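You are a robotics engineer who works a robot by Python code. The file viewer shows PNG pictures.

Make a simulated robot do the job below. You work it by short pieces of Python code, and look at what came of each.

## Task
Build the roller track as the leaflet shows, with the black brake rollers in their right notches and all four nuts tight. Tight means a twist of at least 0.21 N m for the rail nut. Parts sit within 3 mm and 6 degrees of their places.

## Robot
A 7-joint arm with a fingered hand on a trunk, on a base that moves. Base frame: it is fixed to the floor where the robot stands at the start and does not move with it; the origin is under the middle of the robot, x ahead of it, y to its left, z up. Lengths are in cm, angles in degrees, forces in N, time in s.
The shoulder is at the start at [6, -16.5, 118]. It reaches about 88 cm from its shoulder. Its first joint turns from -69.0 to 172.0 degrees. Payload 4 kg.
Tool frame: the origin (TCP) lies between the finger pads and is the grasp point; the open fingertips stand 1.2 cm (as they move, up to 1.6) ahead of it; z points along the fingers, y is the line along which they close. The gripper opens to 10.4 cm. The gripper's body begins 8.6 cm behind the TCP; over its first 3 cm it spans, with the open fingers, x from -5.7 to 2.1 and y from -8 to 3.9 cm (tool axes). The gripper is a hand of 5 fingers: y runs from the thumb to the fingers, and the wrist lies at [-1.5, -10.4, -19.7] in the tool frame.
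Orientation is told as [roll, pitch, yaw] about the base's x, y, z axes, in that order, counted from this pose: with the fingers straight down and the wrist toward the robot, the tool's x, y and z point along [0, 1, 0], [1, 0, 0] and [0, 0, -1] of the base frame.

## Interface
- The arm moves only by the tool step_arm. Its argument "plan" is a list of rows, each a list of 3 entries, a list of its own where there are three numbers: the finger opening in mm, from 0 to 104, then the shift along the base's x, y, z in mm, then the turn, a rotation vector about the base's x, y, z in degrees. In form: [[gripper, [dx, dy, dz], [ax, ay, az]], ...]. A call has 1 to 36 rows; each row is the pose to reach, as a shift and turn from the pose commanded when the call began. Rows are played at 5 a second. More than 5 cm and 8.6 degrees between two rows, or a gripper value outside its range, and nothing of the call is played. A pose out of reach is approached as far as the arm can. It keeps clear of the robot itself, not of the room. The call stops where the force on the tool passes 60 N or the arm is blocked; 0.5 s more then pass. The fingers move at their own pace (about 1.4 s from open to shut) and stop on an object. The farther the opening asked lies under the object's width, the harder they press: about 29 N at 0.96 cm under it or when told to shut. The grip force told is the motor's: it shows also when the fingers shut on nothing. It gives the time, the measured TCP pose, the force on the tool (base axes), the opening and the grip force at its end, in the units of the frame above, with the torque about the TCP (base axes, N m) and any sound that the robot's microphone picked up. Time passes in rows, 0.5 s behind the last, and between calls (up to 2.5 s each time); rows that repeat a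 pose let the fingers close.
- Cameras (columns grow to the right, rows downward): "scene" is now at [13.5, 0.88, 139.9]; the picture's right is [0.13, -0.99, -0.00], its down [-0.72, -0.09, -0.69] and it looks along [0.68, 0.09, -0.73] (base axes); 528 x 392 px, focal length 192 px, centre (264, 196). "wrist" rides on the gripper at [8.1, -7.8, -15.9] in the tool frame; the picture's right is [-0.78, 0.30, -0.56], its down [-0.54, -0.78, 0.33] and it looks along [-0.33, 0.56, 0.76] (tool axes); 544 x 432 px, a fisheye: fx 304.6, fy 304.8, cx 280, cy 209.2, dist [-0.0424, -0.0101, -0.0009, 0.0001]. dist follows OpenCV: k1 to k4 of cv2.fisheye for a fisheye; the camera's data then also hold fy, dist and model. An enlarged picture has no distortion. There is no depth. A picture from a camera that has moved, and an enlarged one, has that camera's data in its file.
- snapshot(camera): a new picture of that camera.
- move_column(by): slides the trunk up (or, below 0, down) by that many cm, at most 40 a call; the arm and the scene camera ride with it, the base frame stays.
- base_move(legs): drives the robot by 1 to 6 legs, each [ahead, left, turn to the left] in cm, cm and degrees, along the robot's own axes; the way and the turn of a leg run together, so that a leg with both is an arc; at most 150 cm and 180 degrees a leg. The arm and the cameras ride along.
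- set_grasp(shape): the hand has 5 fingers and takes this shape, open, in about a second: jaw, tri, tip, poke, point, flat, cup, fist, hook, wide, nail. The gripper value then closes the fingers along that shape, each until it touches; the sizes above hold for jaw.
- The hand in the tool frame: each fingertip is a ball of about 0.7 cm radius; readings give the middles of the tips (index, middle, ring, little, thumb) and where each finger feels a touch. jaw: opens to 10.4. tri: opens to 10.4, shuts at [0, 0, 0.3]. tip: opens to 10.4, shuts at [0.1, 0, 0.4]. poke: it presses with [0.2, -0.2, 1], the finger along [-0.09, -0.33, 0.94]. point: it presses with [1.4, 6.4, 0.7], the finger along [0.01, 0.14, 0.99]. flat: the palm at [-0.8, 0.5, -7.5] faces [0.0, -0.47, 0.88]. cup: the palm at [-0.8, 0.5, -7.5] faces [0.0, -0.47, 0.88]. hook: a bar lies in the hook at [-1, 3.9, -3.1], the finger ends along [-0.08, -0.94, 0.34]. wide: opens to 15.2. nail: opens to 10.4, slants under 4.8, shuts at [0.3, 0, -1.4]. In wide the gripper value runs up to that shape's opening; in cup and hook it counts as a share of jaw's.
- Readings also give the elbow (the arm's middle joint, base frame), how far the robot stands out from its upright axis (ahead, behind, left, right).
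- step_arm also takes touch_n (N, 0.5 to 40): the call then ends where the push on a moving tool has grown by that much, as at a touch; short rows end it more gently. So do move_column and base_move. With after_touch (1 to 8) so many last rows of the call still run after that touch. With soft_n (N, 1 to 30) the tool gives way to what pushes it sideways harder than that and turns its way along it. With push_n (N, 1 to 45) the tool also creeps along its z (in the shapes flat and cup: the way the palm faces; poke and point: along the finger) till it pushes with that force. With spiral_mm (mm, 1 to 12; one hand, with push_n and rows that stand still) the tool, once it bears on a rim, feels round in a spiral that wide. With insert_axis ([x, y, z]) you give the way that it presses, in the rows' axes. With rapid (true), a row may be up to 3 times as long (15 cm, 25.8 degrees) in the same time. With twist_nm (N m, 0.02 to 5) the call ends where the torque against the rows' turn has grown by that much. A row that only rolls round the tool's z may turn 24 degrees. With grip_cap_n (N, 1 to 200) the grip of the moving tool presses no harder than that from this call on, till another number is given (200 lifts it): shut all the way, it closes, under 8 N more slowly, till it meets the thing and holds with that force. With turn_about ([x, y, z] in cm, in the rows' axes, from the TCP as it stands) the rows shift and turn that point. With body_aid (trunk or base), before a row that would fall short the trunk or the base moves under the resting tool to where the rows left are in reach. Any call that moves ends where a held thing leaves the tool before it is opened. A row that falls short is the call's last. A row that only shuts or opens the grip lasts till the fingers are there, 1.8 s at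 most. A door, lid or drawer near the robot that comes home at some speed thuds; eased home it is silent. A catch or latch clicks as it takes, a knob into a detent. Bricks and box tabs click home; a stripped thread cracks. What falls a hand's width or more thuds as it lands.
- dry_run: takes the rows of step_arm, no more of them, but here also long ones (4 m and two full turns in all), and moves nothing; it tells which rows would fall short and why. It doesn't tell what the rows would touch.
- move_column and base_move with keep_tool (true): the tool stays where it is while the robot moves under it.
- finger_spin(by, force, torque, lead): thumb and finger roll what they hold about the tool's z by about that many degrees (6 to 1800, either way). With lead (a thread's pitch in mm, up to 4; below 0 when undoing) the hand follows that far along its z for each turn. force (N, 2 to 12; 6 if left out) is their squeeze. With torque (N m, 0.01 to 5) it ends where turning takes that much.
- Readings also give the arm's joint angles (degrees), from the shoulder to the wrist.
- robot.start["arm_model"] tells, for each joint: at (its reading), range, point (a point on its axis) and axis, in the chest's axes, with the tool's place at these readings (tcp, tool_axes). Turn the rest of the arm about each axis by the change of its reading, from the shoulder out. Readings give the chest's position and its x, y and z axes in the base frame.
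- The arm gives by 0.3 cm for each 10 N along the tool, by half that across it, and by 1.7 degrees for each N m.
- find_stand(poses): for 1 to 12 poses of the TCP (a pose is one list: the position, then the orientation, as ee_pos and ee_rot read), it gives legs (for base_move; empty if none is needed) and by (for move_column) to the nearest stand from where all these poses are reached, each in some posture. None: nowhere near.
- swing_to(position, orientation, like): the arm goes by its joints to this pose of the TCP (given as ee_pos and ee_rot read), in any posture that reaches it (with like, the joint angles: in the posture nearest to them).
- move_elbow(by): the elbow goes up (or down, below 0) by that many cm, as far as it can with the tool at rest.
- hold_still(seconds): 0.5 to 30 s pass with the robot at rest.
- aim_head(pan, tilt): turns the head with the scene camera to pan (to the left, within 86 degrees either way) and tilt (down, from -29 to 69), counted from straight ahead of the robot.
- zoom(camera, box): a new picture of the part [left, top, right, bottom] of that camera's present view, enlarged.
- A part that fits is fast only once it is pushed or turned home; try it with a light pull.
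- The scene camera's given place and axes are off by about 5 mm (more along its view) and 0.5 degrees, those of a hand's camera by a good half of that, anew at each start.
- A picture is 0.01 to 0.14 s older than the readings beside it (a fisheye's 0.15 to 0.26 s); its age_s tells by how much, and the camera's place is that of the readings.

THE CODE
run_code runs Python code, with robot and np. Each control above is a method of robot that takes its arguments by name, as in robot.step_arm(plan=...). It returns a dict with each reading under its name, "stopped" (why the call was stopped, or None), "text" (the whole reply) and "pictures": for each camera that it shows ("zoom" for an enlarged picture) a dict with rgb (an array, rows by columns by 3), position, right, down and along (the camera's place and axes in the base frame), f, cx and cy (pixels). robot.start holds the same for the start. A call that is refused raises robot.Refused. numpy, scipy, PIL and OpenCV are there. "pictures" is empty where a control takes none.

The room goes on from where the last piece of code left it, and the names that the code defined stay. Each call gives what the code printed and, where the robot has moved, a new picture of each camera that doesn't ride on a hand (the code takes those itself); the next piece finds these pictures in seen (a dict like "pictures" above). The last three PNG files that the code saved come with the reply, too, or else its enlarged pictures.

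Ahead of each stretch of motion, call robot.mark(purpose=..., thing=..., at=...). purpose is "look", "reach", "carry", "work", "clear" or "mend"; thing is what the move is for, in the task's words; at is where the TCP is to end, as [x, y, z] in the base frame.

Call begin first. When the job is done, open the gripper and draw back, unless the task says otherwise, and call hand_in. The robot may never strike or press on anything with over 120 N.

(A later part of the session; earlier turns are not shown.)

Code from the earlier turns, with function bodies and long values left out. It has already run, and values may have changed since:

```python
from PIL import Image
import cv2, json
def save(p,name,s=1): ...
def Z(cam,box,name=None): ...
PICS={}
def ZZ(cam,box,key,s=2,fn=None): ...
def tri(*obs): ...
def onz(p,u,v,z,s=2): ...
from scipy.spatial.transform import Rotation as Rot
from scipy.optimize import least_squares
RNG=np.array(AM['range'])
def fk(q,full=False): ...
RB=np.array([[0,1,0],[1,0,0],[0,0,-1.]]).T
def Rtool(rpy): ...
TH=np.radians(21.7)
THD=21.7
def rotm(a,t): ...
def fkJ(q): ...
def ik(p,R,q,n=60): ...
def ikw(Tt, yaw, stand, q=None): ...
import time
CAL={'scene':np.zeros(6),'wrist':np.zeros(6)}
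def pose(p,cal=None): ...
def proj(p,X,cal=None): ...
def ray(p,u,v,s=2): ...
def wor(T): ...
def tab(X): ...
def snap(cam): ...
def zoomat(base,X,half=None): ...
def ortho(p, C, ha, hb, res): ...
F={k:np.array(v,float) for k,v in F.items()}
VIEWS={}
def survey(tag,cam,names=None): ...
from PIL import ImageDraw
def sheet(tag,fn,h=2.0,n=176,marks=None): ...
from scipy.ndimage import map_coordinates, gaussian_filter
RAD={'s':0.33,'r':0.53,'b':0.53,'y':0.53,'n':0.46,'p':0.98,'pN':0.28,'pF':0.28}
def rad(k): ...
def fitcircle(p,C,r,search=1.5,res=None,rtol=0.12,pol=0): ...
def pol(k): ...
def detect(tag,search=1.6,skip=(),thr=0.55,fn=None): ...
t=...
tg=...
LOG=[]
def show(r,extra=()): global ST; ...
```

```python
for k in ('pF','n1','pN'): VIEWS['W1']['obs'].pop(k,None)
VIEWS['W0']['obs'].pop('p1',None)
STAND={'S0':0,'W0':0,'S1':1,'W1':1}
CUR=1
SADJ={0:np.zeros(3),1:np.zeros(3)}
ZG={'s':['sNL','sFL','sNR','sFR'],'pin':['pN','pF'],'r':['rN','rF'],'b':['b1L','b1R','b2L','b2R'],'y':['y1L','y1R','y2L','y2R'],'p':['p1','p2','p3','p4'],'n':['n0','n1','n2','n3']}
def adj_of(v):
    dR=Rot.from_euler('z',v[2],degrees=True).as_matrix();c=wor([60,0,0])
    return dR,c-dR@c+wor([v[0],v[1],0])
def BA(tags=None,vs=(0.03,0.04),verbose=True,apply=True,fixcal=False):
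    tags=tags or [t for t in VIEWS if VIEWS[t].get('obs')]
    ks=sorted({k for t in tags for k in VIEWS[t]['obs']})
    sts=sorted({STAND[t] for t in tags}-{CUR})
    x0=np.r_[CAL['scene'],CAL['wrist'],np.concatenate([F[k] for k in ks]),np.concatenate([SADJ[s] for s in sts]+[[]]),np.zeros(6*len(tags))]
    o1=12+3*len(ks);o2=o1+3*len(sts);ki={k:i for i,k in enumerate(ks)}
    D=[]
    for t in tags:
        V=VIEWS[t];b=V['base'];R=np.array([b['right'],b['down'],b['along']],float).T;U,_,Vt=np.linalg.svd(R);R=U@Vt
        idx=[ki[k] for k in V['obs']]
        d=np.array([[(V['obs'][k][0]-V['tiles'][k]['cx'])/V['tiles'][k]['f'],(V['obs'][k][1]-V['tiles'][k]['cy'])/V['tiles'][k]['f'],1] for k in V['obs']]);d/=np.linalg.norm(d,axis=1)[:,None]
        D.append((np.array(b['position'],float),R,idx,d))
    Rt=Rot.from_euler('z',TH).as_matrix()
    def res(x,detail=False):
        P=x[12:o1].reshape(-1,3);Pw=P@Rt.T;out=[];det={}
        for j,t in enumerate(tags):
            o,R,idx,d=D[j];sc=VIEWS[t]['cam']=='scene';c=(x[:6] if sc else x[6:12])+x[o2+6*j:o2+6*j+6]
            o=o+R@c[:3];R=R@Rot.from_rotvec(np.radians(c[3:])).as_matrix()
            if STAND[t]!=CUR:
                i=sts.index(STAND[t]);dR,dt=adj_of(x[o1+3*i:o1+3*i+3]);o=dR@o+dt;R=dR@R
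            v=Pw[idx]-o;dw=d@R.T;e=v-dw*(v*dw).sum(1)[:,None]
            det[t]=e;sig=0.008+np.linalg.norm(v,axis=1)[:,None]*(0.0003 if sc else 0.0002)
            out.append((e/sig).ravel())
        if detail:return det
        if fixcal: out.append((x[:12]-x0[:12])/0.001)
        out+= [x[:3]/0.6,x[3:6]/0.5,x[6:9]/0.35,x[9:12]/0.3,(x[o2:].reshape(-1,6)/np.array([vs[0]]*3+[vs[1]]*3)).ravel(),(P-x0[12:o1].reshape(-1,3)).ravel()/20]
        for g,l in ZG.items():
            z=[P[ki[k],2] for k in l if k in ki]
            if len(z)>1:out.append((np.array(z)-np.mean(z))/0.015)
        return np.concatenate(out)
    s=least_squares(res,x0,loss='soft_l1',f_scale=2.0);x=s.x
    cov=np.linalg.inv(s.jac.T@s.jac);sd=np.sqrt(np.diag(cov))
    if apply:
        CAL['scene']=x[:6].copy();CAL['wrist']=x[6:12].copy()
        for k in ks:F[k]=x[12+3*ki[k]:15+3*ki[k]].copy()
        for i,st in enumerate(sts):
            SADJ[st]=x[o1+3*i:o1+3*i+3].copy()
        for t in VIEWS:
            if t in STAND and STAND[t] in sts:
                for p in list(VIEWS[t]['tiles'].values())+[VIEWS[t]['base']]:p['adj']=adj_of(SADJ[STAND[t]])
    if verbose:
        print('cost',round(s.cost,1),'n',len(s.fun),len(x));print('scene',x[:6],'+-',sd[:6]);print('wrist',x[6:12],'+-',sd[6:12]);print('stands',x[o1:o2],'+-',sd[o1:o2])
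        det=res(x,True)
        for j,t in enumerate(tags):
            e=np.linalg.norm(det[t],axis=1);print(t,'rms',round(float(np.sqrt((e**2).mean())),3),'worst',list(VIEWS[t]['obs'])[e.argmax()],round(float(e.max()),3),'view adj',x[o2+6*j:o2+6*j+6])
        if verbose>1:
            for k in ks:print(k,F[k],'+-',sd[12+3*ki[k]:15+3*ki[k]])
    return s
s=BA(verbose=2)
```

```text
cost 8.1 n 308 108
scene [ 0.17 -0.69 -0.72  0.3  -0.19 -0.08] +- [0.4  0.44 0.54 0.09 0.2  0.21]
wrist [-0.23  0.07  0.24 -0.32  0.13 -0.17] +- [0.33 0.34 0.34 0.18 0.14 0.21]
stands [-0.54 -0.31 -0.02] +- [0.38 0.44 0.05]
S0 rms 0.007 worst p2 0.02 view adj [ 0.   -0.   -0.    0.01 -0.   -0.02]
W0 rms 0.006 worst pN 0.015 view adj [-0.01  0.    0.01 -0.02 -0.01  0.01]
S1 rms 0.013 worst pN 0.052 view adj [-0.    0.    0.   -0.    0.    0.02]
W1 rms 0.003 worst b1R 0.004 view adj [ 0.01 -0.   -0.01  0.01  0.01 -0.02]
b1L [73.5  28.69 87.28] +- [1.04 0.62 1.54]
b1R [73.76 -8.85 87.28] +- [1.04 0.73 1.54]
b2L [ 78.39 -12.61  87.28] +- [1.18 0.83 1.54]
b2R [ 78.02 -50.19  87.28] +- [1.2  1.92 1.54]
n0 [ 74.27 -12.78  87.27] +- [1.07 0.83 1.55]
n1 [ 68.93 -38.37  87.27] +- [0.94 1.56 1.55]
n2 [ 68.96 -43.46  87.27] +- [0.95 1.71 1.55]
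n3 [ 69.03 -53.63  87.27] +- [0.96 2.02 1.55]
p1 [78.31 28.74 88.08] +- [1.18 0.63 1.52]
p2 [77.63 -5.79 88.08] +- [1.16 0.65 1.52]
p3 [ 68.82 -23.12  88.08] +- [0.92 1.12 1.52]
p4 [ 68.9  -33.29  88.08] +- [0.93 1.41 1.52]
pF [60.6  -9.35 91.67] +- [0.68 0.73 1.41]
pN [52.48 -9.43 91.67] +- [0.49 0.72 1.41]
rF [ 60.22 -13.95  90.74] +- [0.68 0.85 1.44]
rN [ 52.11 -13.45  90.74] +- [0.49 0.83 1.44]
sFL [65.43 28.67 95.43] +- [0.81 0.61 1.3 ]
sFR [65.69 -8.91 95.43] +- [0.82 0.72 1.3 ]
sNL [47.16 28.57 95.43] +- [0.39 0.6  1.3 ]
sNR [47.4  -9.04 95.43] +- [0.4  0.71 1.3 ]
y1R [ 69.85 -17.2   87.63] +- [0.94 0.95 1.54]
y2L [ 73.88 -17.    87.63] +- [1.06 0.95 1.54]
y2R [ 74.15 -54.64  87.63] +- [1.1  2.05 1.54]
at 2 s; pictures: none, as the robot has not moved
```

```python
def Rt_(yaw=0,roll=0,pitch=0):
    # tool orientation in world; angles about the table axes
    return Rot.from_euler('z',TH).as_matrix()@Rot.from_euler('xy',[roll,pitch],degrees=True).as_matrix()@Rtool([0,0,yaw])
def cur():
    return tab(ST['ee_pos']),Rtool(ST['ee_rot'])
GRIP=104.0
def rows_for(way,v=3.5,w=7.0,blend=3.0,vend=None,start=None,ease=True):
    # way: list of (pos_tab, R or None, grip_mm or None[, speed]); corners rounded; returns rows relative to the present pose
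    p0,Rc=start or cur();P=[p0];Rv=[np.zeros(3)];G=[GRIP];Vs=[]
    for x in way:
        P.append(np.array(x[0],float));Rv.append(Rv[-1] if x[1] is None else np.degrees(Rot.from_matrix(x[1]@Rc.T).as_rotvec()));G.append(G[-1] if len(x)<3 or x[2] is None else x[2]);Vs.append(x[3] if len(x)>3 else v)
    Y=np.c_[np.array(P),np.array(Rv),G]
    dur=[max(np.linalg.norm(Y[i+1,:3]-Y[i,:3])/Vs[i],np.linalg.norm(Y[i+1,3:6]-Y[i,3:6])/w,1e-3) for i in range(len(way))]
    T=np.r_[0,np.cumsum(dur)]
    k=blend if ease else 0.0
    n=int(np.ceil(T[-1]+k-1e-6));n=max(n,1);sc=(T[-1]+k)/n
    rows=[]
    for j in range(1,n+1):
        ts=j*sc-np.linspace(0,k,21)
        y=np.array([np.interp(ts,T,Y[:,c]).mean() for c in range(7)])
        rows.append([round(float(y[6]),1),[round(float(t),2) for t in wor(y[:3]-p0)*10],[round(float(t),3) for t in y[3:6]]])
    return rows
def go(way,v=3.5,w=7.0,blend=2.0,hold=0,dry=False,ease=True,**kw):
    global GRIP
    rows=rows_for(way,v,w,blend,ease=ease);rows+= [rows[-1]]*hold
    if dry:
        print(len(rows),robot.dry_run(plan=rows)['text']);return
    r=robot.step_arm(plan=rows,**kw);GRIP=rows[-1][0]
    return show(r)
def mark(p,thing,T): robot.mark(purpose=p,thing=thing,at=[round(float(x),1) for x in wor(T)])
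W=[([55,-12,109],Rt_(90),40)]
go(W,dry=True)
```

```text
14 every row is in reach
fingertips at the last pose, as now bent (base frame): [[52.7, 14.3, 108.7], [54.3, 15.0, 108.6], [55.8, 15.7, 109.0], [57.3, 16.0, 110.9], [57.6, 3.7, 108.8]]
at 2 s; pictures: scene
```

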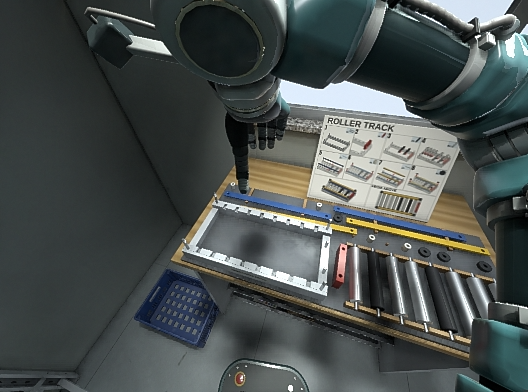

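```python
mark('reach','red end stop',[55,-12,109])
show(robot.set_grasp(shape='tri'),('fingertips',))
r=go(W);print(r['fingertips'],r['elbow'],r['chest position'] if 'chest position' in r else list(r))
F['y1L']=F['y1R']+[-0.5,37.6,0]
survey('W2','wrist');STAND['W2']=1
detect('W2',1.5,fn='b.png');save(VIEWS['W2']['base'],'c.png',2)
ZZ('scene',[280,130,440,300],'t',fn='a.png')
```

```text
| stopped: None | tab [ 52.87   9.32 120.76] rot [ 0.   0.2 10. ] F [ 0.   -1.08  0.8 ] M [0.   0.01 0.01] open 10.22 grip 0.0 q [111.8, 17.7, -67.1, 115.6, 84.1, -112.3, 93.8]
    fingertips: [[0.75, 5.83, 0.31], [-0.9, 5.94, 0.36], [-2.62, -0.82, -4.83], [-3.72, -0.89, -5.52], [-0.07, -5.92, 0.24]]
| stopped: None | tab [ 54.96 -12.11 109.01] rot [ 0.3 -0.1 89.9] F [-0.59  0.13  0.  ] M [ 0.01 -0.   -0.01] open 3.9 grip 0.0 q [82.8, 72.1, -60.1, 123.9, 117.6, -76.9, -25.6]
    joints allow a turn about the tool's z of: [70.0, -160.0]
[[0.77, 2.63, 0.38], [-0.88, 2.7, 0.5], [-2.46, -0.7, -5.49], [-3.68, -0.83, -6.22], [-0.03, -2.8, 0.3]] [55.83, -29.43, 117.45] [15.48, 1.73, 117.88]
at 7 s; pictures: scene, b.png, c.png, a.png
```

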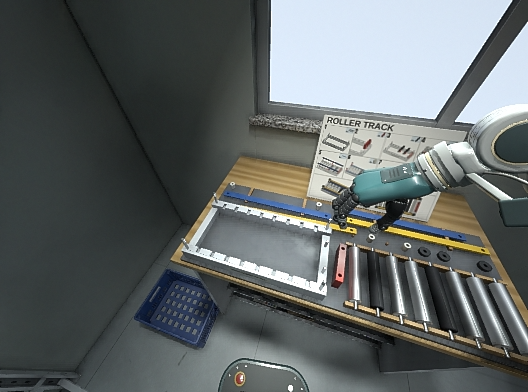

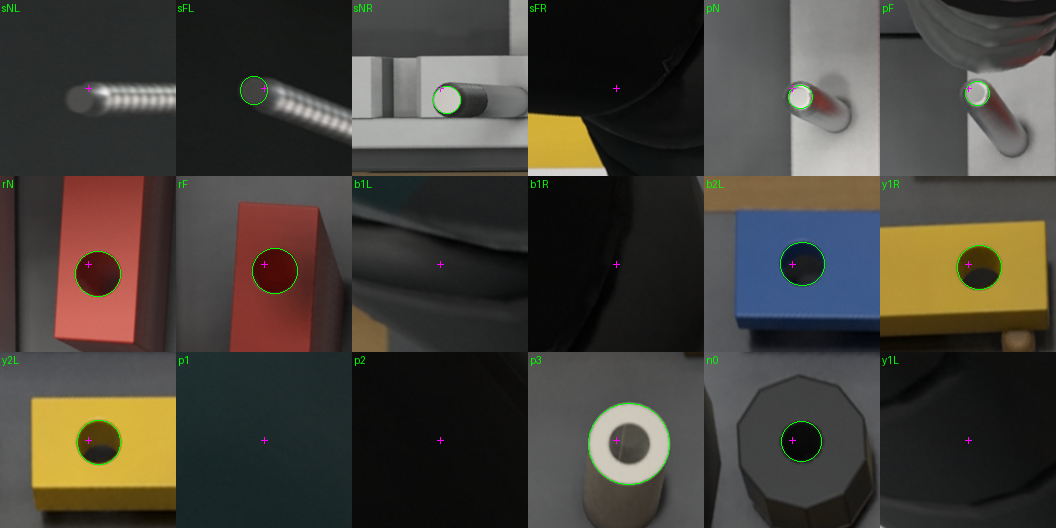

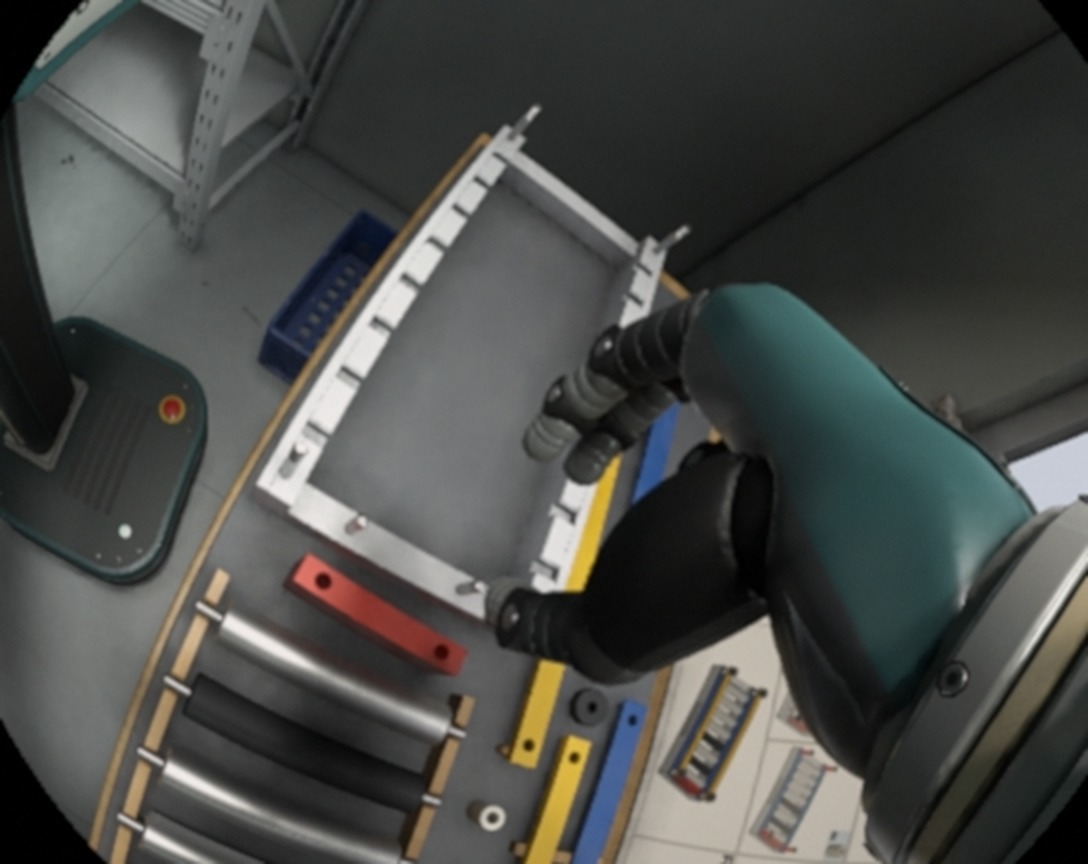

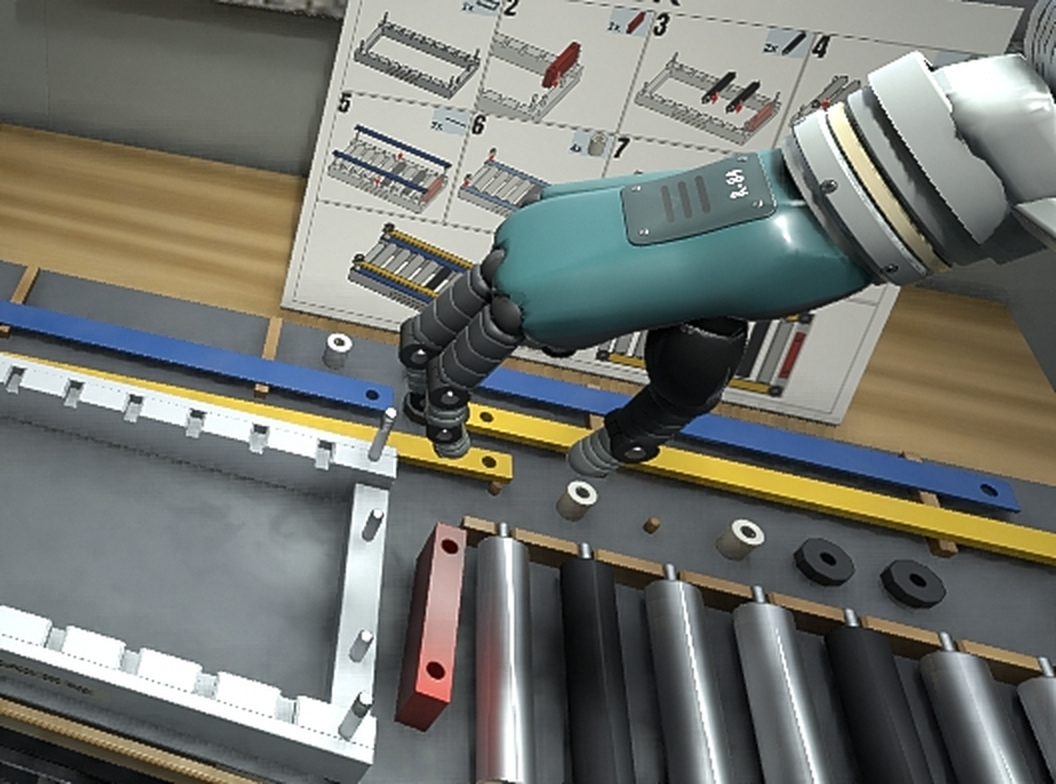

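```python
RAD.update({'s':0.31,'r':0.5,'b':0.5,'y':0.5,'n':0.45,'p':0.92,'pN':0.27,'pF':0.27})
survey('S2','scene');STAND['S2']=1
detect('S2',0.8,fn='a.png')
for t in ('S0','S1','W0','W1'):
    detect(t,0.5,skip={'W1':('pF','n1','pN','rF','n2','n3','p4'),'W0':('p1','b1L'),'S0':('sFR','pF','b1R','b2L','n0')}.get(t,()))
    print(t,list(VIEWS[t]['obs']))
s=BA(verbose=2)
```

```text
S0 ['sNL', 'sFL', 'sNR', 'pN', 'rN', 'rF', 'b1L', 'b2R', 'y1R', 'y2L', 'y2R', 'p1', 'p2', 'p3', 'p4', 'n1', 'n2', 'n3']
S1 ['sNL', 'sFL', 'sNR', 'sFR', 'pF', 'rN', 'rF', 'b1L', 'b1R', 'b2L', 'b2R', 'y1R', 'y2L', 'y2R', 'p1', 'p2', 'p3', 'p4', 'n0', 'n1', 'n2', 'n3']
W0 ['sNR', 'sFR', 'pN', 'pF', 'rN', 'rF', 'b1R', 'b2L', 'y1R', 'y2L', 'p2', 'p3', 'p4', 'n0']
W1 ['sNL', 'sFL', 'sNR', 'rN', 'b1L', 'b1R', 'p1', 'p2']
cost 10.1 n 422 120
scene [ 0.65 -1.14 -0.11  0.31 -0.13  0.  ] +- [0.18 0.3  0.33 0.05 0.18 0.19]
wrist [ 0.41  0.13  0.74 -0.36  0.16 -0.08] +- [0.25 0.18 0.32 0.14 0.1  0.19]
stands [ 0.03  0.21 -0.04] +- [0.15 0.15 0.04]
S0 rms 0.006 worst p2 0.012 view adj [ 0.    0.   -0.    0.01 -0.01 -0.03]
W0 rms 0.005 worst p2 0.01 view adj [-0.01  0.    0.01 -0.02 -0.01  0.02]
S1 rms 0.005 worst sNR 0.009 view adj [ 0.    0.   -0.02 -0.    0.01  0.02]
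W1 rms 0.005 worst p2 0.008 view adj [ 0.02 -0.   -0.02  0.01  0.03 -0.02]
W2 rms 0.003 worst sFL 0.006 view adj [-0.01  0.    0.01 -0.   -0.02 -0.  ]
S2 rms 0.006 worst p2 0.013 view adj [-0.   -0.01  0.02  0.   -0.01  0.01]
b1L [73.44 27.76 88.29] +- [0.15 0.15 0.47]
b1R [73.63 -8.99 88.29] +- [0.08 0.07 0.47]
b2L [ 78.15 -12.68  88.29] +- [0.11 0.09 0.47]
b2R [ 77.71 -49.46  88.29] +- [0.24 0.26 0.47]
n0 [ 74.1  -12.83  88.32] +- [0.1  0.09 0.47]
n1 [ 68.81 -37.85  88.32] +- [0.18 0.2  0.47]
n2 [ 68.84 -42.83  88.32] +- [0.2  0.22 0.47]
n3 [ 68.89 -52.77  88.32] +- [0.24 0.27 0.47]
p1 [78.14 27.79 89.1 ] +- [0.16 0.16 0.47]
p2 [77.39 -6.01 89.1 ] +- [0.09 0.07 0.47]
p3 [ 68.74 -22.93  89.1 ] +- [0.12 0.13 0.47]
p4 [ 68.79 -32.88  89.1 ] +- [0.16 0.17 0.47]
pF [60.77 -9.47 92.56] +- [0.07 0.07 0.45]
pN [52.82 -9.51 92.56] +- [0.09 0.09 0.45]
rF [ 60.36 -13.96  91.68] +- [0.08 0.09 0.46]
rN [ 52.43 -13.45  91.68] +- [0.1  0.1  0.46]
sFL [65.54 27.75 96.28] +- [0.13 0.14 0.44]
sFR [65.72 -9.04 96.28] +- [0.06 0.06 0.44]
sNL [47.65 27.68 96.28] +- [0.16 0.16 0.44]
sNR [47.81 -9.13 96.28] +- [0.11 0.1  0.44]
y1R [ 69.75 -17.14  88.68] +- [0.1  0.1  0.47]
y2L [ 73.69 -16.95  88.68] +- [0.11 0.1  0.47]
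y2R [ 73.88 -53.76  88.68] +- [0.25 0.28 0.47]
at 7 s; pictures: a.png
```

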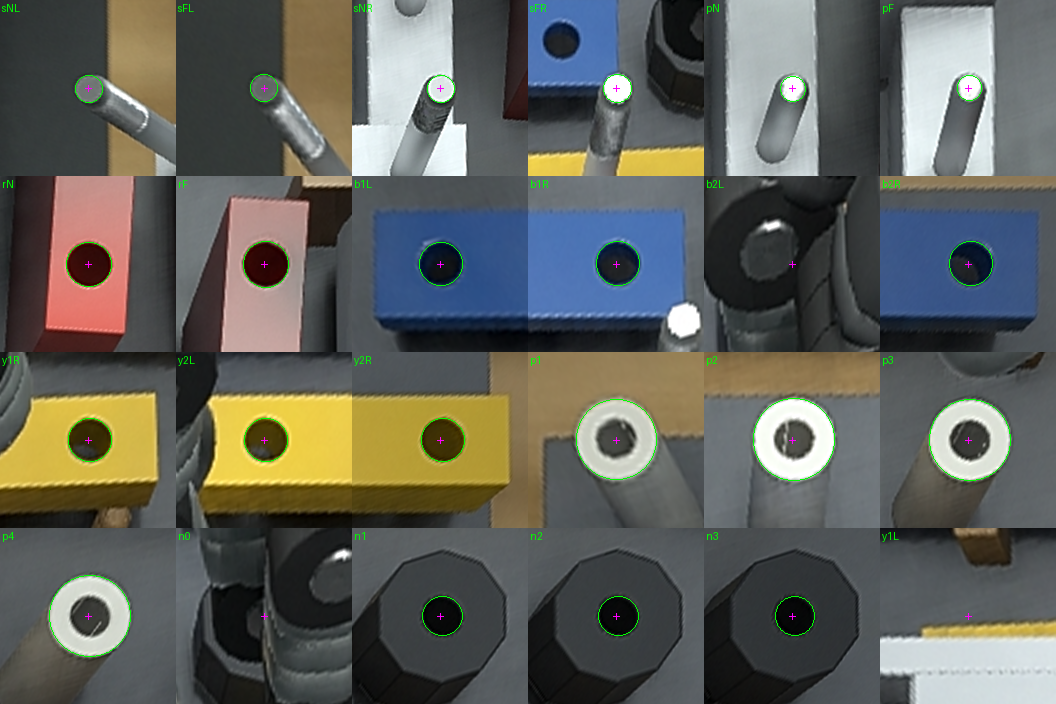

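```python
def tips(r=None):
    r=r or ST;return np.array(r['ee_pos'])+np.array(r['fingertips'])@Rtool(r['ee_rot']).T
def circ3(p,X,rr,d,s,col=(0,255,0)):
    o,R=pose(p);n=(X-o)/np.linalg.norm(X-o);e1=np.cross(n,[0,0.1,1]);e1/=np.linalg.norm(e1);e2=np.cross(n,e1)
    t=np.linspace(0,2*np.pi,40);uv=proj(p,X+rr*(np.outer(np.cos(t),e1)+np.outer(np.sin(t),e2)))*s
    for q in uv:d.ellipse([q[0]-1,q[1]-1,q[0]+1,q[1]+1],fill=col)
def tipview(cam,fn,half,s=2):
    b=snap(cam);p=zoomat(b,np.array(ST['ee_pos']),half)
    im=Image.fromarray(p['rgb']).resize((p['rgb'].shape[1]*s,p['rgb'].shape[0]*s),Image.BICUBIC)
    im=Image.fromarray((255*(np.asarray(im)/255.)**0.6).astype(np.uint8));d=ImageDraw.Draw(im)
    for X in tips()[[0,1,4]]:circ3(p,X,0.7,d,s)
    im.save(fn);return p
PICS['tS']=tipview('scene','a.png',44);PICS['tW']=tipview('wrist','b.png',75)
b=VIEWS['W2']['base'];Rr=Rtool(ST['ee_rot']);print((np.array(b['position'])-ST['ee_pos'])@Rr,np.array([b['right'],b['down'],b['along']])@Rr)
for t,i in(('W1',0),):
    b=VIEWS[t]['base'];Rr=Rtool(LOG[i]['ee_rot']);print((np.array(b['position'])-LOG[i]['ee_pos'])@Rr,np.array([b['right'],b['down'],b['along']])@Rr)
```

```text
[  8.17  -7.83 -15.93] [[-0.77  0.3  -0.56]
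 [-0.54 -0.78  0.33]
 [-0.34  0.56  0.76]]
[  8.06  -7.84 -15.98] [[-0.78  0.29 -0.56]
 [-0.53 -0.78  0.33]
 [-0.33  0.56  0.76]]
at 7 s; pictures: a.png, b.png
```

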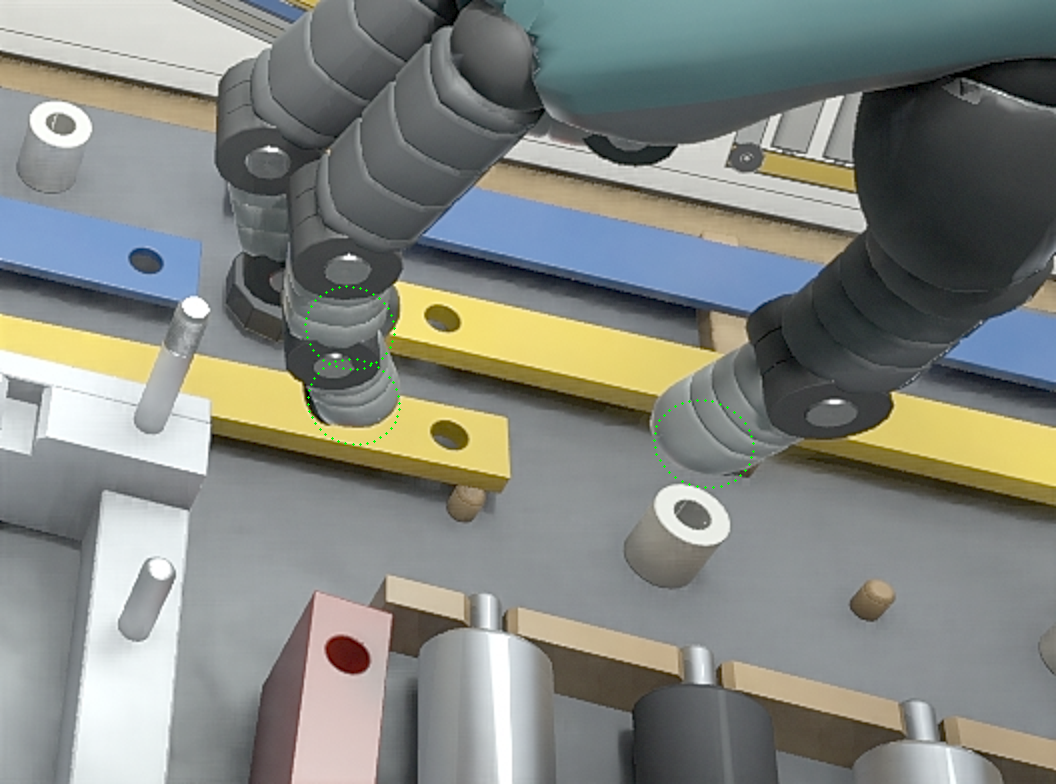

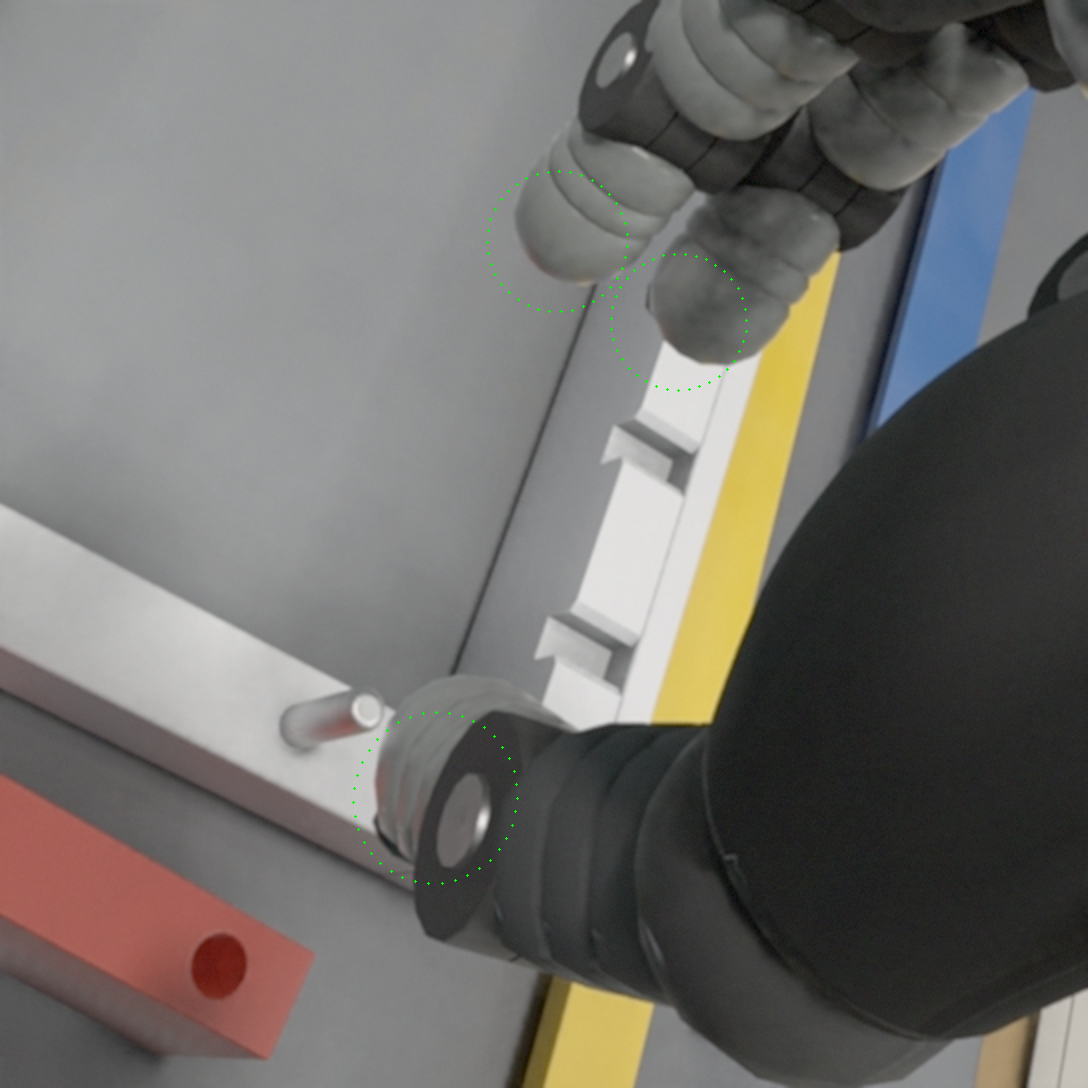

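```python
tp=tips()
KN=[('tW',(583,214),tp[0]),('tW',(718,294),tp[1]),('tW',(461,760),tp[4]),('tS',(350,381),tp[0]),('tS',(704,422),tp[4])]
import inspect
src_extra=True
def known_res(x):
    out=[]
    for key,(u,v),X in KN:
        p=PICS[key];c=x[:6] if p['cam']=='scene' else x[6:12]
        o,R=pose({k:p[k] for k in p if k!='adj'},c);d=R@np.array([(u/2-p['cx'])/p['f'],(v/2-p['cy'])/p['f'],1]);d/=np.linalg.norm(d)
        w=X-o;out.append((w-d*(w@d))/0.1)
    return np.concatenate(out)
def BA(tags=None,vs=(0.02,0.025),verbose=True,apply=True,fixcal=False):
    tags=tags or [t for t in VIEWS if VIEWS[t].get('obs')]
    ks=sorted({k for t in tags for k in VIEWS[t]['obs']})
    sts=sorted({STAND[t] for t in tags}-{CUR})
    x0=np.r_[CAL['scene'],CAL['wrist'],np.concatenate([F[k] for k in ks]),np.concatenate([SADJ[s] for s in sts]+[[]]),np.zeros(6*len(tags))]
    o1=12+3*len(ks);o2=o1+3*len(sts);ki={k:i for i,k in enumerate(ks)}
    D=[]
    for t in tags:
        V=VIEWS[t];b=V['base'];R=np.array([b['right'],b['down'],b['along']],float).T;U,_,Vt=np.linalg.svd(R);R=U@Vt
        idx=[ki[k] for k in V['obs']]
        d=np.array([[(V['obs'][k][0]-V['tiles'][k]['cx'])/V['tiles'][k]['f'],(V['obs'][k][1]-V['tiles'][k]['cy'])/V['tiles'][k]['f'],1] for k in V['obs']]);d/=np.linalg.norm(d,axis=1)[:,None]
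        D.append((np.array(b['position'],float),R,idx,d))
    Rt=Rot.from_euler('z',TH).as_matrix()
    def res(x,detail=False):
        P=x[12:o1].reshape(-1,3);Pw=P@Rt.T;out=[];det={}
        for j,t in enumerate(tags):
            o,R,idx,d=D[j];sc=VIEWS[t]['cam']=='scene';c=(x[:6] if sc else x[6:12])+x[o2+6*j:o2+6*j+6]
            o=o+R@c[:3];R=R@Rot.from_rotvec(np.radians(c[3:])).as_matrix()
            if STAND[t]!=CUR:
                i=sts.index(STAND[t]);dR,dt=adj_of(x[o1+3*i:o1+3*i+3]);o=dR@o+dt;R=dR@R
            v=Pw[idx]-o;dw=d@R.T;e=v-dw*(v*dw).sum(1)[:,None]
            det[t]=e;sig=0.005+np.linalg.norm(v,axis=1)[:,None]*(0.00015 if sc else 0.0001)
            out.append((e/sig).ravel())
        if detail:return det
        if fixcal: out.append((x[:12]-x0[:12])/0.001)
        out+= [known_res(x),x[:3]/0.6,x[3:6]/0.5,x[6:9]/0.35,x[9:12]/0.3,(x[o2:].reshape(-1,6)/np.array([vs[0]]*3+[vs[1]]*3)).ravel(),(P-x0[12:o1].reshape(-1,3)).ravel()/20]
        for g,l in ZG.items():
            z=[P[ki[k],2] for k in l if k in ki]
            if len(z)>1:out.append((np.array(z)-np.mean(z))/0.015)
        return np.concatenate(out)
    s=least_squares(res,x0,loss='soft_l1',f_scale=2.0);x=s.x
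    cov=np.linalg.inv(s.jac.T@s.jac);sd=np.sqrt(np.diag(cov))
    if apply:
        CAL['scene']=x[:6].copy();CAL['wrist']=x[6:12].copy()
        for k in ks:F[k]=x[12+3*ki[k]:15+3*ki[k]].copy()
        for i,st in enumerate(sts):
            SADJ[st]=x[o1+3*i:o1+3*i+3].copy()
        for t in VIEWS:
            if t in STAND and STAND[t] in sts:
                for p in list(VIEWS[t]['tiles'].values())+[VIEWS[t]['base']]:p['adj']=adj_of(SADJ[STAND[t]])
    if verbose:
        print('cost',round(s.cost,1),'n',len(s.fun),len(x));print('scene',x[:6],'+-',sd[:6]);print('wrist',x[6:12],'+-',sd[6:12]);print('stands',x[o1:o2],'+-',sd[o1:o2])
        det=res(x,True)
        for j,t in enumerate(tags):
            e=np.linalg.norm(det[t],axis=1);print(t,'rms',round(float(np.sqrt((e**2).mean())),3),'worst',list(VIEWS[t]['obs'])[e.argmax()],round(float(e.max()),3),'view adj',x[o2+6*j:o2+6*j+6])
        print('tips',np.linalg.norm(known_res(x).reshape(-1,3),axis=1)*0.1)
        if verbose>1:
            for k in ks:print(k,F[k],'+-',sd[12+3*ki[k]:15+3*ki[k]])
    return s
s=BA(verbose=2)
```

```text
cost 22.7 n 437 120
scene [ 0.88 -0.69  0.14  0.31 -0.38 -0.25] +- [0.11 0.07 0.16 0.03 0.12 0.12]
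wrist [ 0.15  0.49  1.06 -0.16  0.04 -0.34] +- [0.05 0.08 0.13 0.1  0.07 0.13]
stands [ 0.16  0.02 -0.04] +- [0.09 0.09 0.03]
S0 rms 0.005 worst p2 0.009 view adj [ 0.    0.   -0.    0.   -0.01 -0.03]
W0 rms 0.005 worst p2 0.009 view adj [-0.01 -0.    0.01 -0.02 -0.    0.02]
S1 rms 0.004 worst y2L 0.008 view adj [ 0.    0.   -0.01 -0.    0.01  0.02]
W1 rms 0.004 worst p2 0.006 view adj [ 0.03 -0.   -0.02  0.02  0.04 -0.02]
W2 rms 0.003 worst sFL 0.005 view adj [-0.02  0.    0.01 -0.   -0.03 -0.  ]
S2 rms 0.005 worst p2 0.011 view adj [-0.01 -0.01  0.02  0.   -0.01  0.01]
tips [0.04 0.1  0.12 0.09 0.09]
b1L [73.28 27.84 87.7 ] +- [0.1  0.09 0.1 ]
b1R [73.7  -8.99 87.7 ] +- [0.05 0.05 0.1 ]
b2L [ 78.25 -12.66  87.7 ] +- [0.06 0.06 0.1 ]
b2R [ 78.03 -49.49  87.7 ] +- [0.15 0.15 0.1 ]
n0 [ 74.19 -12.83  87.73] +- [0.06 0.06 0.1 ]
n1 [ 69.05 -37.92  87.73] +- [0.12 0.11 0.1 ]
n2 [ 69.1  -42.91  87.73] +- [0.13 0.13 0.1 ]
n3 [ 69.21 -52.87  87.73] +- [0.16 0.16 0.1 ]
p1 [77.99 27.9  88.51] +- [0.11 0.09 0.1 ]
p2 [77.45 -5.98 88.51] +- [0.05 0.05 0.1 ]
p3 [ 68.88 -22.98  88.51] +- [0.08 0.07 0.1 ]
p4 [ 69.   -32.95  88.51] +- [0.1 0.1 0.1]
pF [60.82 -9.54 91.98] +- [0.04 0.04 0.09]
pN [52.85 -9.63 91.98] +- [0.06 0.05 0.09]
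rF [ 60.43 -14.05  91.09] +- [0.05 0.05 0.09]
rN [ 52.48 -13.58  91.1 ] +- [0.06 0.05 0.09]
sFL [65.36 27.78 95.71] +- [0.09 0.08 0.09]
sFR [65.76 -9.08 95.71] +- [0.04 0.04 0.09]
sNL [47.44 27.59 95.7 ] +- [0.1  0.1  0.08]
sNR [47.83 -9.28 95.71] +- [0.06 0.06 0.08]
y1R [ 69.85 -17.18  88.09] +- [0.06 0.06 0.1 ]
y2L [ 73.8  -16.96  88.09] +- [0.07 0.06 0.1 ]
y2R [ 74.22 -53.83  88.09] +- [0.16 0.16 0.1 ]
at 7 s; pictures: none, as the robot has not moved
```

```python
def mosaic(base,C,ha,hb,res,step=None,half=None,tiles=None):
    # top view from several enlarged pictures
    na=int(round(2*ha/res));nb=int(round(2*hb/res))
    aa=C[0]+ha-(np.arange(na)+0.5)*res; bb=C[1]+hb-(np.arange(nb)+0.5)*res
    A,B=np.meshgrid(aa,bb,indexing='ij');Xw=wor(np.stack([A,B,np.full_like(A,C[2])],-1))
    out=np.zeros((na,nb,3),np.uint8);done=np.zeros((na,nb),bool);tl=[] if tiles is None else tiles
    o,R=pose(base);d=Xw-o;done|=((d@R[:,2])/np.linalg.norm(d,axis=-1)<np.cos(np.radians(58)))
    H,Wd=base['rgb'].shape[:2];uv=proj(base,Xw);done|=(uv[...,0]<1)|(uv[...,0]>Wd-1)|(uv[...,1]<1)|(uv[...,1]>H-1)
    def put(p):
        uv=(proj(p,Xw)-0.5).astype(np.float32);h,w=p['rgb'].shape[:2]
        ok=(uv[...,0]>=0)&(uv[...,0]<=w-1)&(uv[...,1]>=0)&(uv[...,1]<=h-1)&~done
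        im=cv2.remap(np.asarray(p['rgb']).astype(np.uint8),uv[...,0],uv[...,1],cv2.INTER_CUBIC);out[ok]=im[ok];done[ok]=True;return ok.sum()
    for p in list(tl):put(p)
    for it in range(24 if tiles is None or not tiles else 0):
        if done.all():break
        dt=cv2.distanceTransform(np.pad(~done,1).astype(np.uint8),cv2.DIST_L2,3)[1:-1,1:-1]
        i=np.unravel_index(dt.argmax(),dt.shape)
        if dt[i]<2:break
        p=zoomat(base,Xw[i],half);tl.append(p)
        if put(p)==0:break
    return out,tl
def gridsave(im,C,ha,hb,res,fn,g=1.0,gam=1.0):
    I=Image.fromarray((255*(im/255.)**gam).astype(np.uint8));d=ImageDraw.Draw(I)
    for a in np.arange(np.ceil((C[0]-ha)/g)*g,C[0]+ha,g):
        y=(C[0]+ha-a)/res;d.line([0,y,8,y],fill=(0,255,0));d.text((10,y-5),'%g'%round(a,1),fill=(0,255,0))
        for b in np.arange(np.ceil((C[1]-hb)/g)*g,C[1]+hb,g):
            x=(C[1]+hb-b)/res;d.point([x,y],fill=(255,0,255))
    for b in np.arange(np.ceil((C[1]-hb)/g)*g,C[1]+hb,g):
        x=(C[1]+hb-b)/res;d.line([x,0,x,8],fill=(0,255,0));d.text((x-8,10),'%g'%round(b,1),fill=(0,255,0))
    I.save(fn)
bS=VIEWS['S2']['base'];bW=VIEWS['W2']['base']
C=[57,-13,91.1]
im,TS=mosaic(bS,C,13,13,0.025);gridsave(im,C,13,13,0.025,'a.png')
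im,TW=mosaic(bW,C,13,13,0.025,half=60);gridsave(im,C,13,13,0.025,'b.png')
print(len(TS),len(TW))
```

```text
7 7
at 7 s; pictures: a.png, b.png
```

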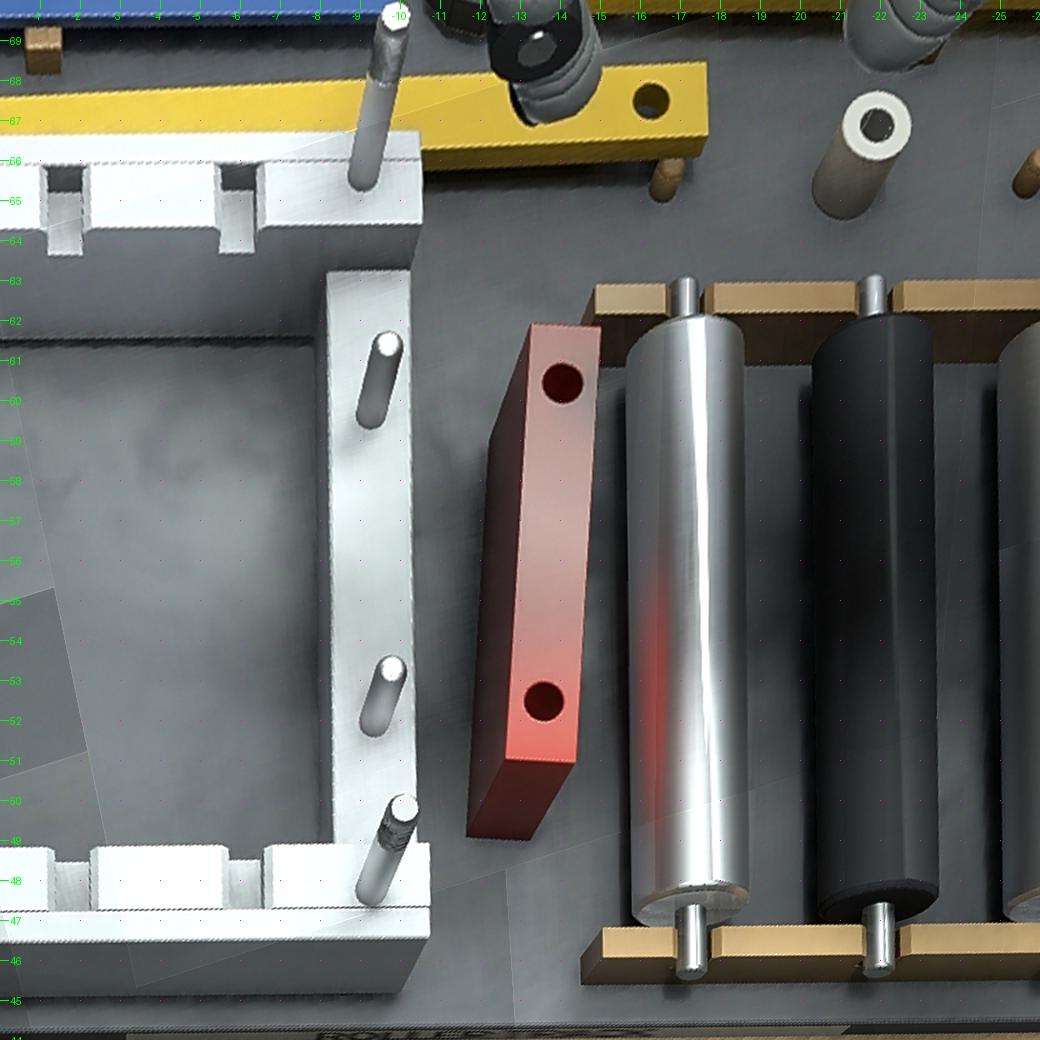

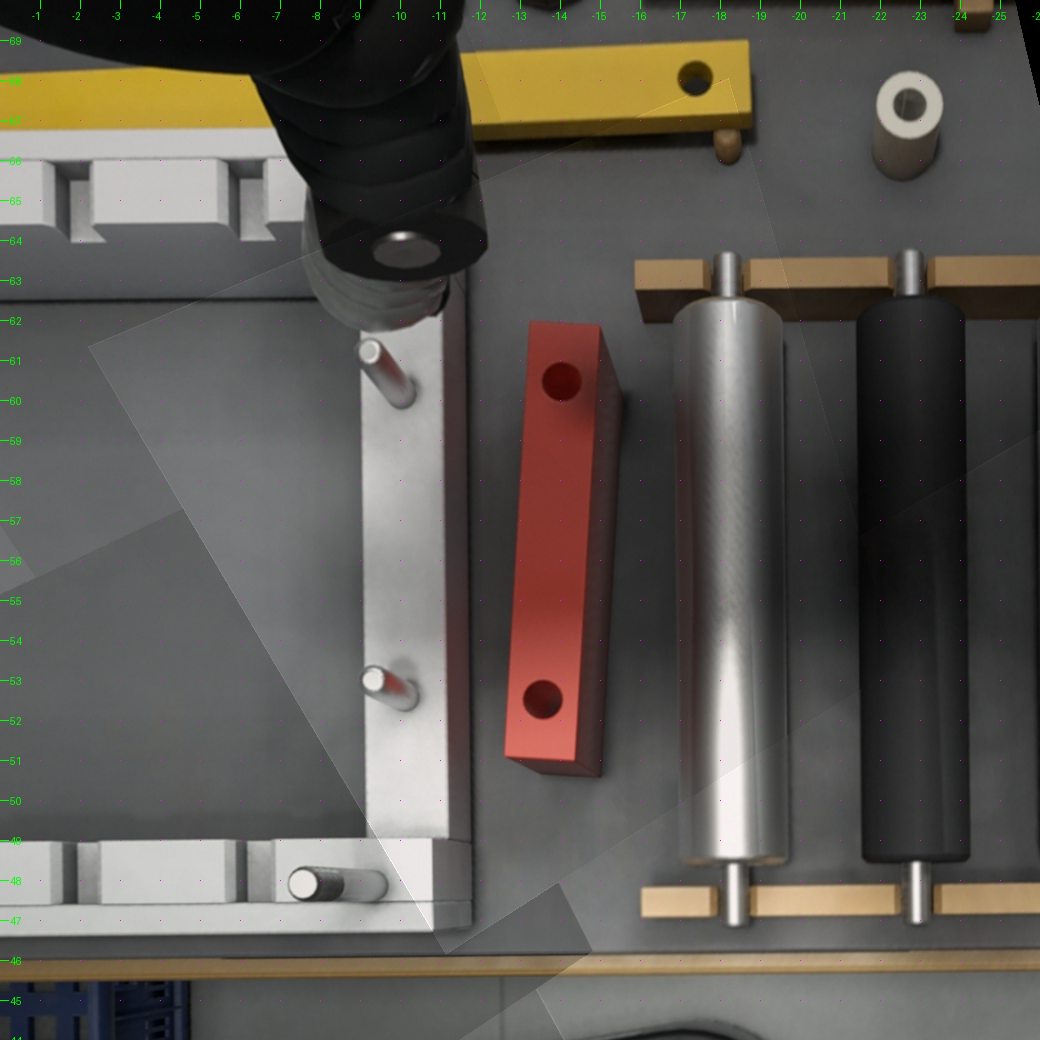

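```python
def oray(base,C,ha,hb,res,x,y):
    X=wor([C[0]+ha-y*res,C[1]+hb-x*res,C[2]]);o,R=pose(base);d=X-o;return o,d/np.linalg.norm(d)
def trir(rs):
    A=np.zeros((3,3));b=np.zeros(3)
    for o,d in rs:
        M=np.eye(3)-np.outer(d,d);A+=M;b+=M@o
    X=np.linalg.solve(A,b);return tab(X),round(max(float(np.linalg.norm(np.cross(X-o,d))) for o,d in rs),3)
g=(C,13,13,0.025)
for k,(a,b) in {'fr_in':((429,843),(432,838)),'fr_out':((430,935),(433,930)),'fr_mid':((430,906),(433,901)),'fr_bot':((400,991),(471,927)),'stop_bot':((531,838),(601,776)),'stop_topN':((576,761),(575,760)),'stop_topF':((601,326),(599,324)),
 'rackN':((603,927),(641,886)),'rackF':((595,285),(635,260)),'n8L':((219,254),(241,240)),'n8R':((255,253),(276,240)),'n7L':((47,255),(71,242)),'n7R':((83,255),(106,242)),'n8backR':((256,191),(263,179)),'n8topL':((214,227),(216,223)),'n8topR':((265,226),(267,222)),'n8topback':((214,162),(216,158)),
 'r1N':((692,968),(736,925)),'r1F':((685,284),(727,256)),'r2N':((879,965),(917,922)),'r2F':((873,281),(910,253)),'r1bodyN':((691,903),(735,861)),'pinbase':((375,722),(404,695)),'peg':((672,166),(728,138))}.items():
    print(k,*trir([oray(bS,*g,*a),oray(bW,*g,*b)]))
```

```text
fr_in [ 49.04 -10.75  90.87] 0.025
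fr_out [ 46.73 -10.78  90.87] 0.023
fr_mid [ 47.46 -10.78  90.87] 0.024
fr_bot [ 46.71 -10.75  86.76] 0.022
stop_bot [ 51.   -14.39  86.46] 0.026
stop_topN [ 50.99 -14.39  91.11] 0.017
stop_topF [ 61.85 -15.    91.16] 0.031
rackN [ 47.83 -15.77  88.49] 0.052
rackF [ 64.73 -15.59  88.48] 0.029
n8L [64.54 -5.56 89.92] 0.043
n8R [64.53 -6.48 89.97] 0.036
n7L [64.5  -1.16 89.93] 0.032
n7R [64.48 -2.08 89.96] 0.035
n8backR [65.7  -6.43 90.61] 0.089
n8topL [64.47 -5.35 90.95] 0.031
n8topR [64.49 -6.63 90.95] 0.03
n8topback [66.1  -5.35 90.95] 0.031
r1N [ 46.82 -18.27  88.14] 0.017
r1F [ 64.99 -18.06  88.16] 0.036
r2N [ 46.9  -23.21  88.18] 0.006
r2F [ 65.08 -23.04  88.15] 0.037
r1bodyN [ 48.56 -18.25  88.11] 0.009
pinbase [52.84 -9.63 89.34] 0.063
peg [ 68.79 -18.02  87.22] 0.006
at 7 s; pictures: none, as the robot has not moved
```

```python
HE=[]
def rawpose(b):
    R=np.array([b['right'],b['down'],b['along']],float).T;U,_,Vt=np.linalg.svd(R);return np.array(b['position'],float),U@Vt
def note_he(b,r):
    o,R=rawpose(b);Rr=Rtool(r['ee_rot']);HE.append(((o-r['ee_pos'])@Rr,Rr.T@R))
note_he(VIEWS['W0']['base'],robot.start);note_he(VIEWS['W1']['base'],LOG[0]);note_he(VIEWS['W2']['base'],ST)
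def tcp_from(b):
    t=np.mean([h[0] for h in HE],0);Rh=Rot.from_matrix([h[1] for h in HE]).mean().as_matrix()
    o,R=rawpose(b);Rr=R@Rh.T;return tab(o-Rr@t),Rr
def rpy(R): return Rot.from_matrix(Rot.from_euler('z',-TH).as_matrix()@R@RB.T).as_euler('xyz',degrees=True)
_show=show;BW=VIEWS['W2']['base']
def show(r,extra=()):
    global BW
    _show(r,extra)
    BW=r['pictures'].get('wrist') if r.get('pictures') else None
    if BW is None: BW=snap('wrist')
    BW['cam']='wrist';note_he(BW,r);p,R=tcp_from(BW);print('    by camera',p,rpy(R))
    return r
def cur(): return tcp_from(BW)
print(cur()[0],rpy(cur()[1]))
mark('reach','red end stop',[56.45,-13.81,90.25])
r=go([([56.45,-13.81,95],Rt_(86.6),29)],v=3.5)
survey('W3','wrist');STAND['W3']=1
detect('W3',0.6,fn='b.png');save(VIEWS['W3']['base'],'c.png',2)
```

```text
[ 54.93 -12.12 108.97] [ 0.25 -0.17 89.93]
| stopped: None | tab [ 56.43 -13.82  94.98] rot [ 0.2  0.  86.7] F [ 0.5  -0.09 -0.3 ] M [-0.01 -0.04  0.01] open 2.95 grip 0.0 q [66.9, 77.4, -70.5, 124.8, 104.8, -59.1, -35.8]
    joints allow a turn about the tool's z of: [60.0, -170.0]
    by camera [ 56.42 -13.82  94.95] [ 0.27  0.1  86.76]
at 9 s; pictures: scene, b.png, c.png
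```

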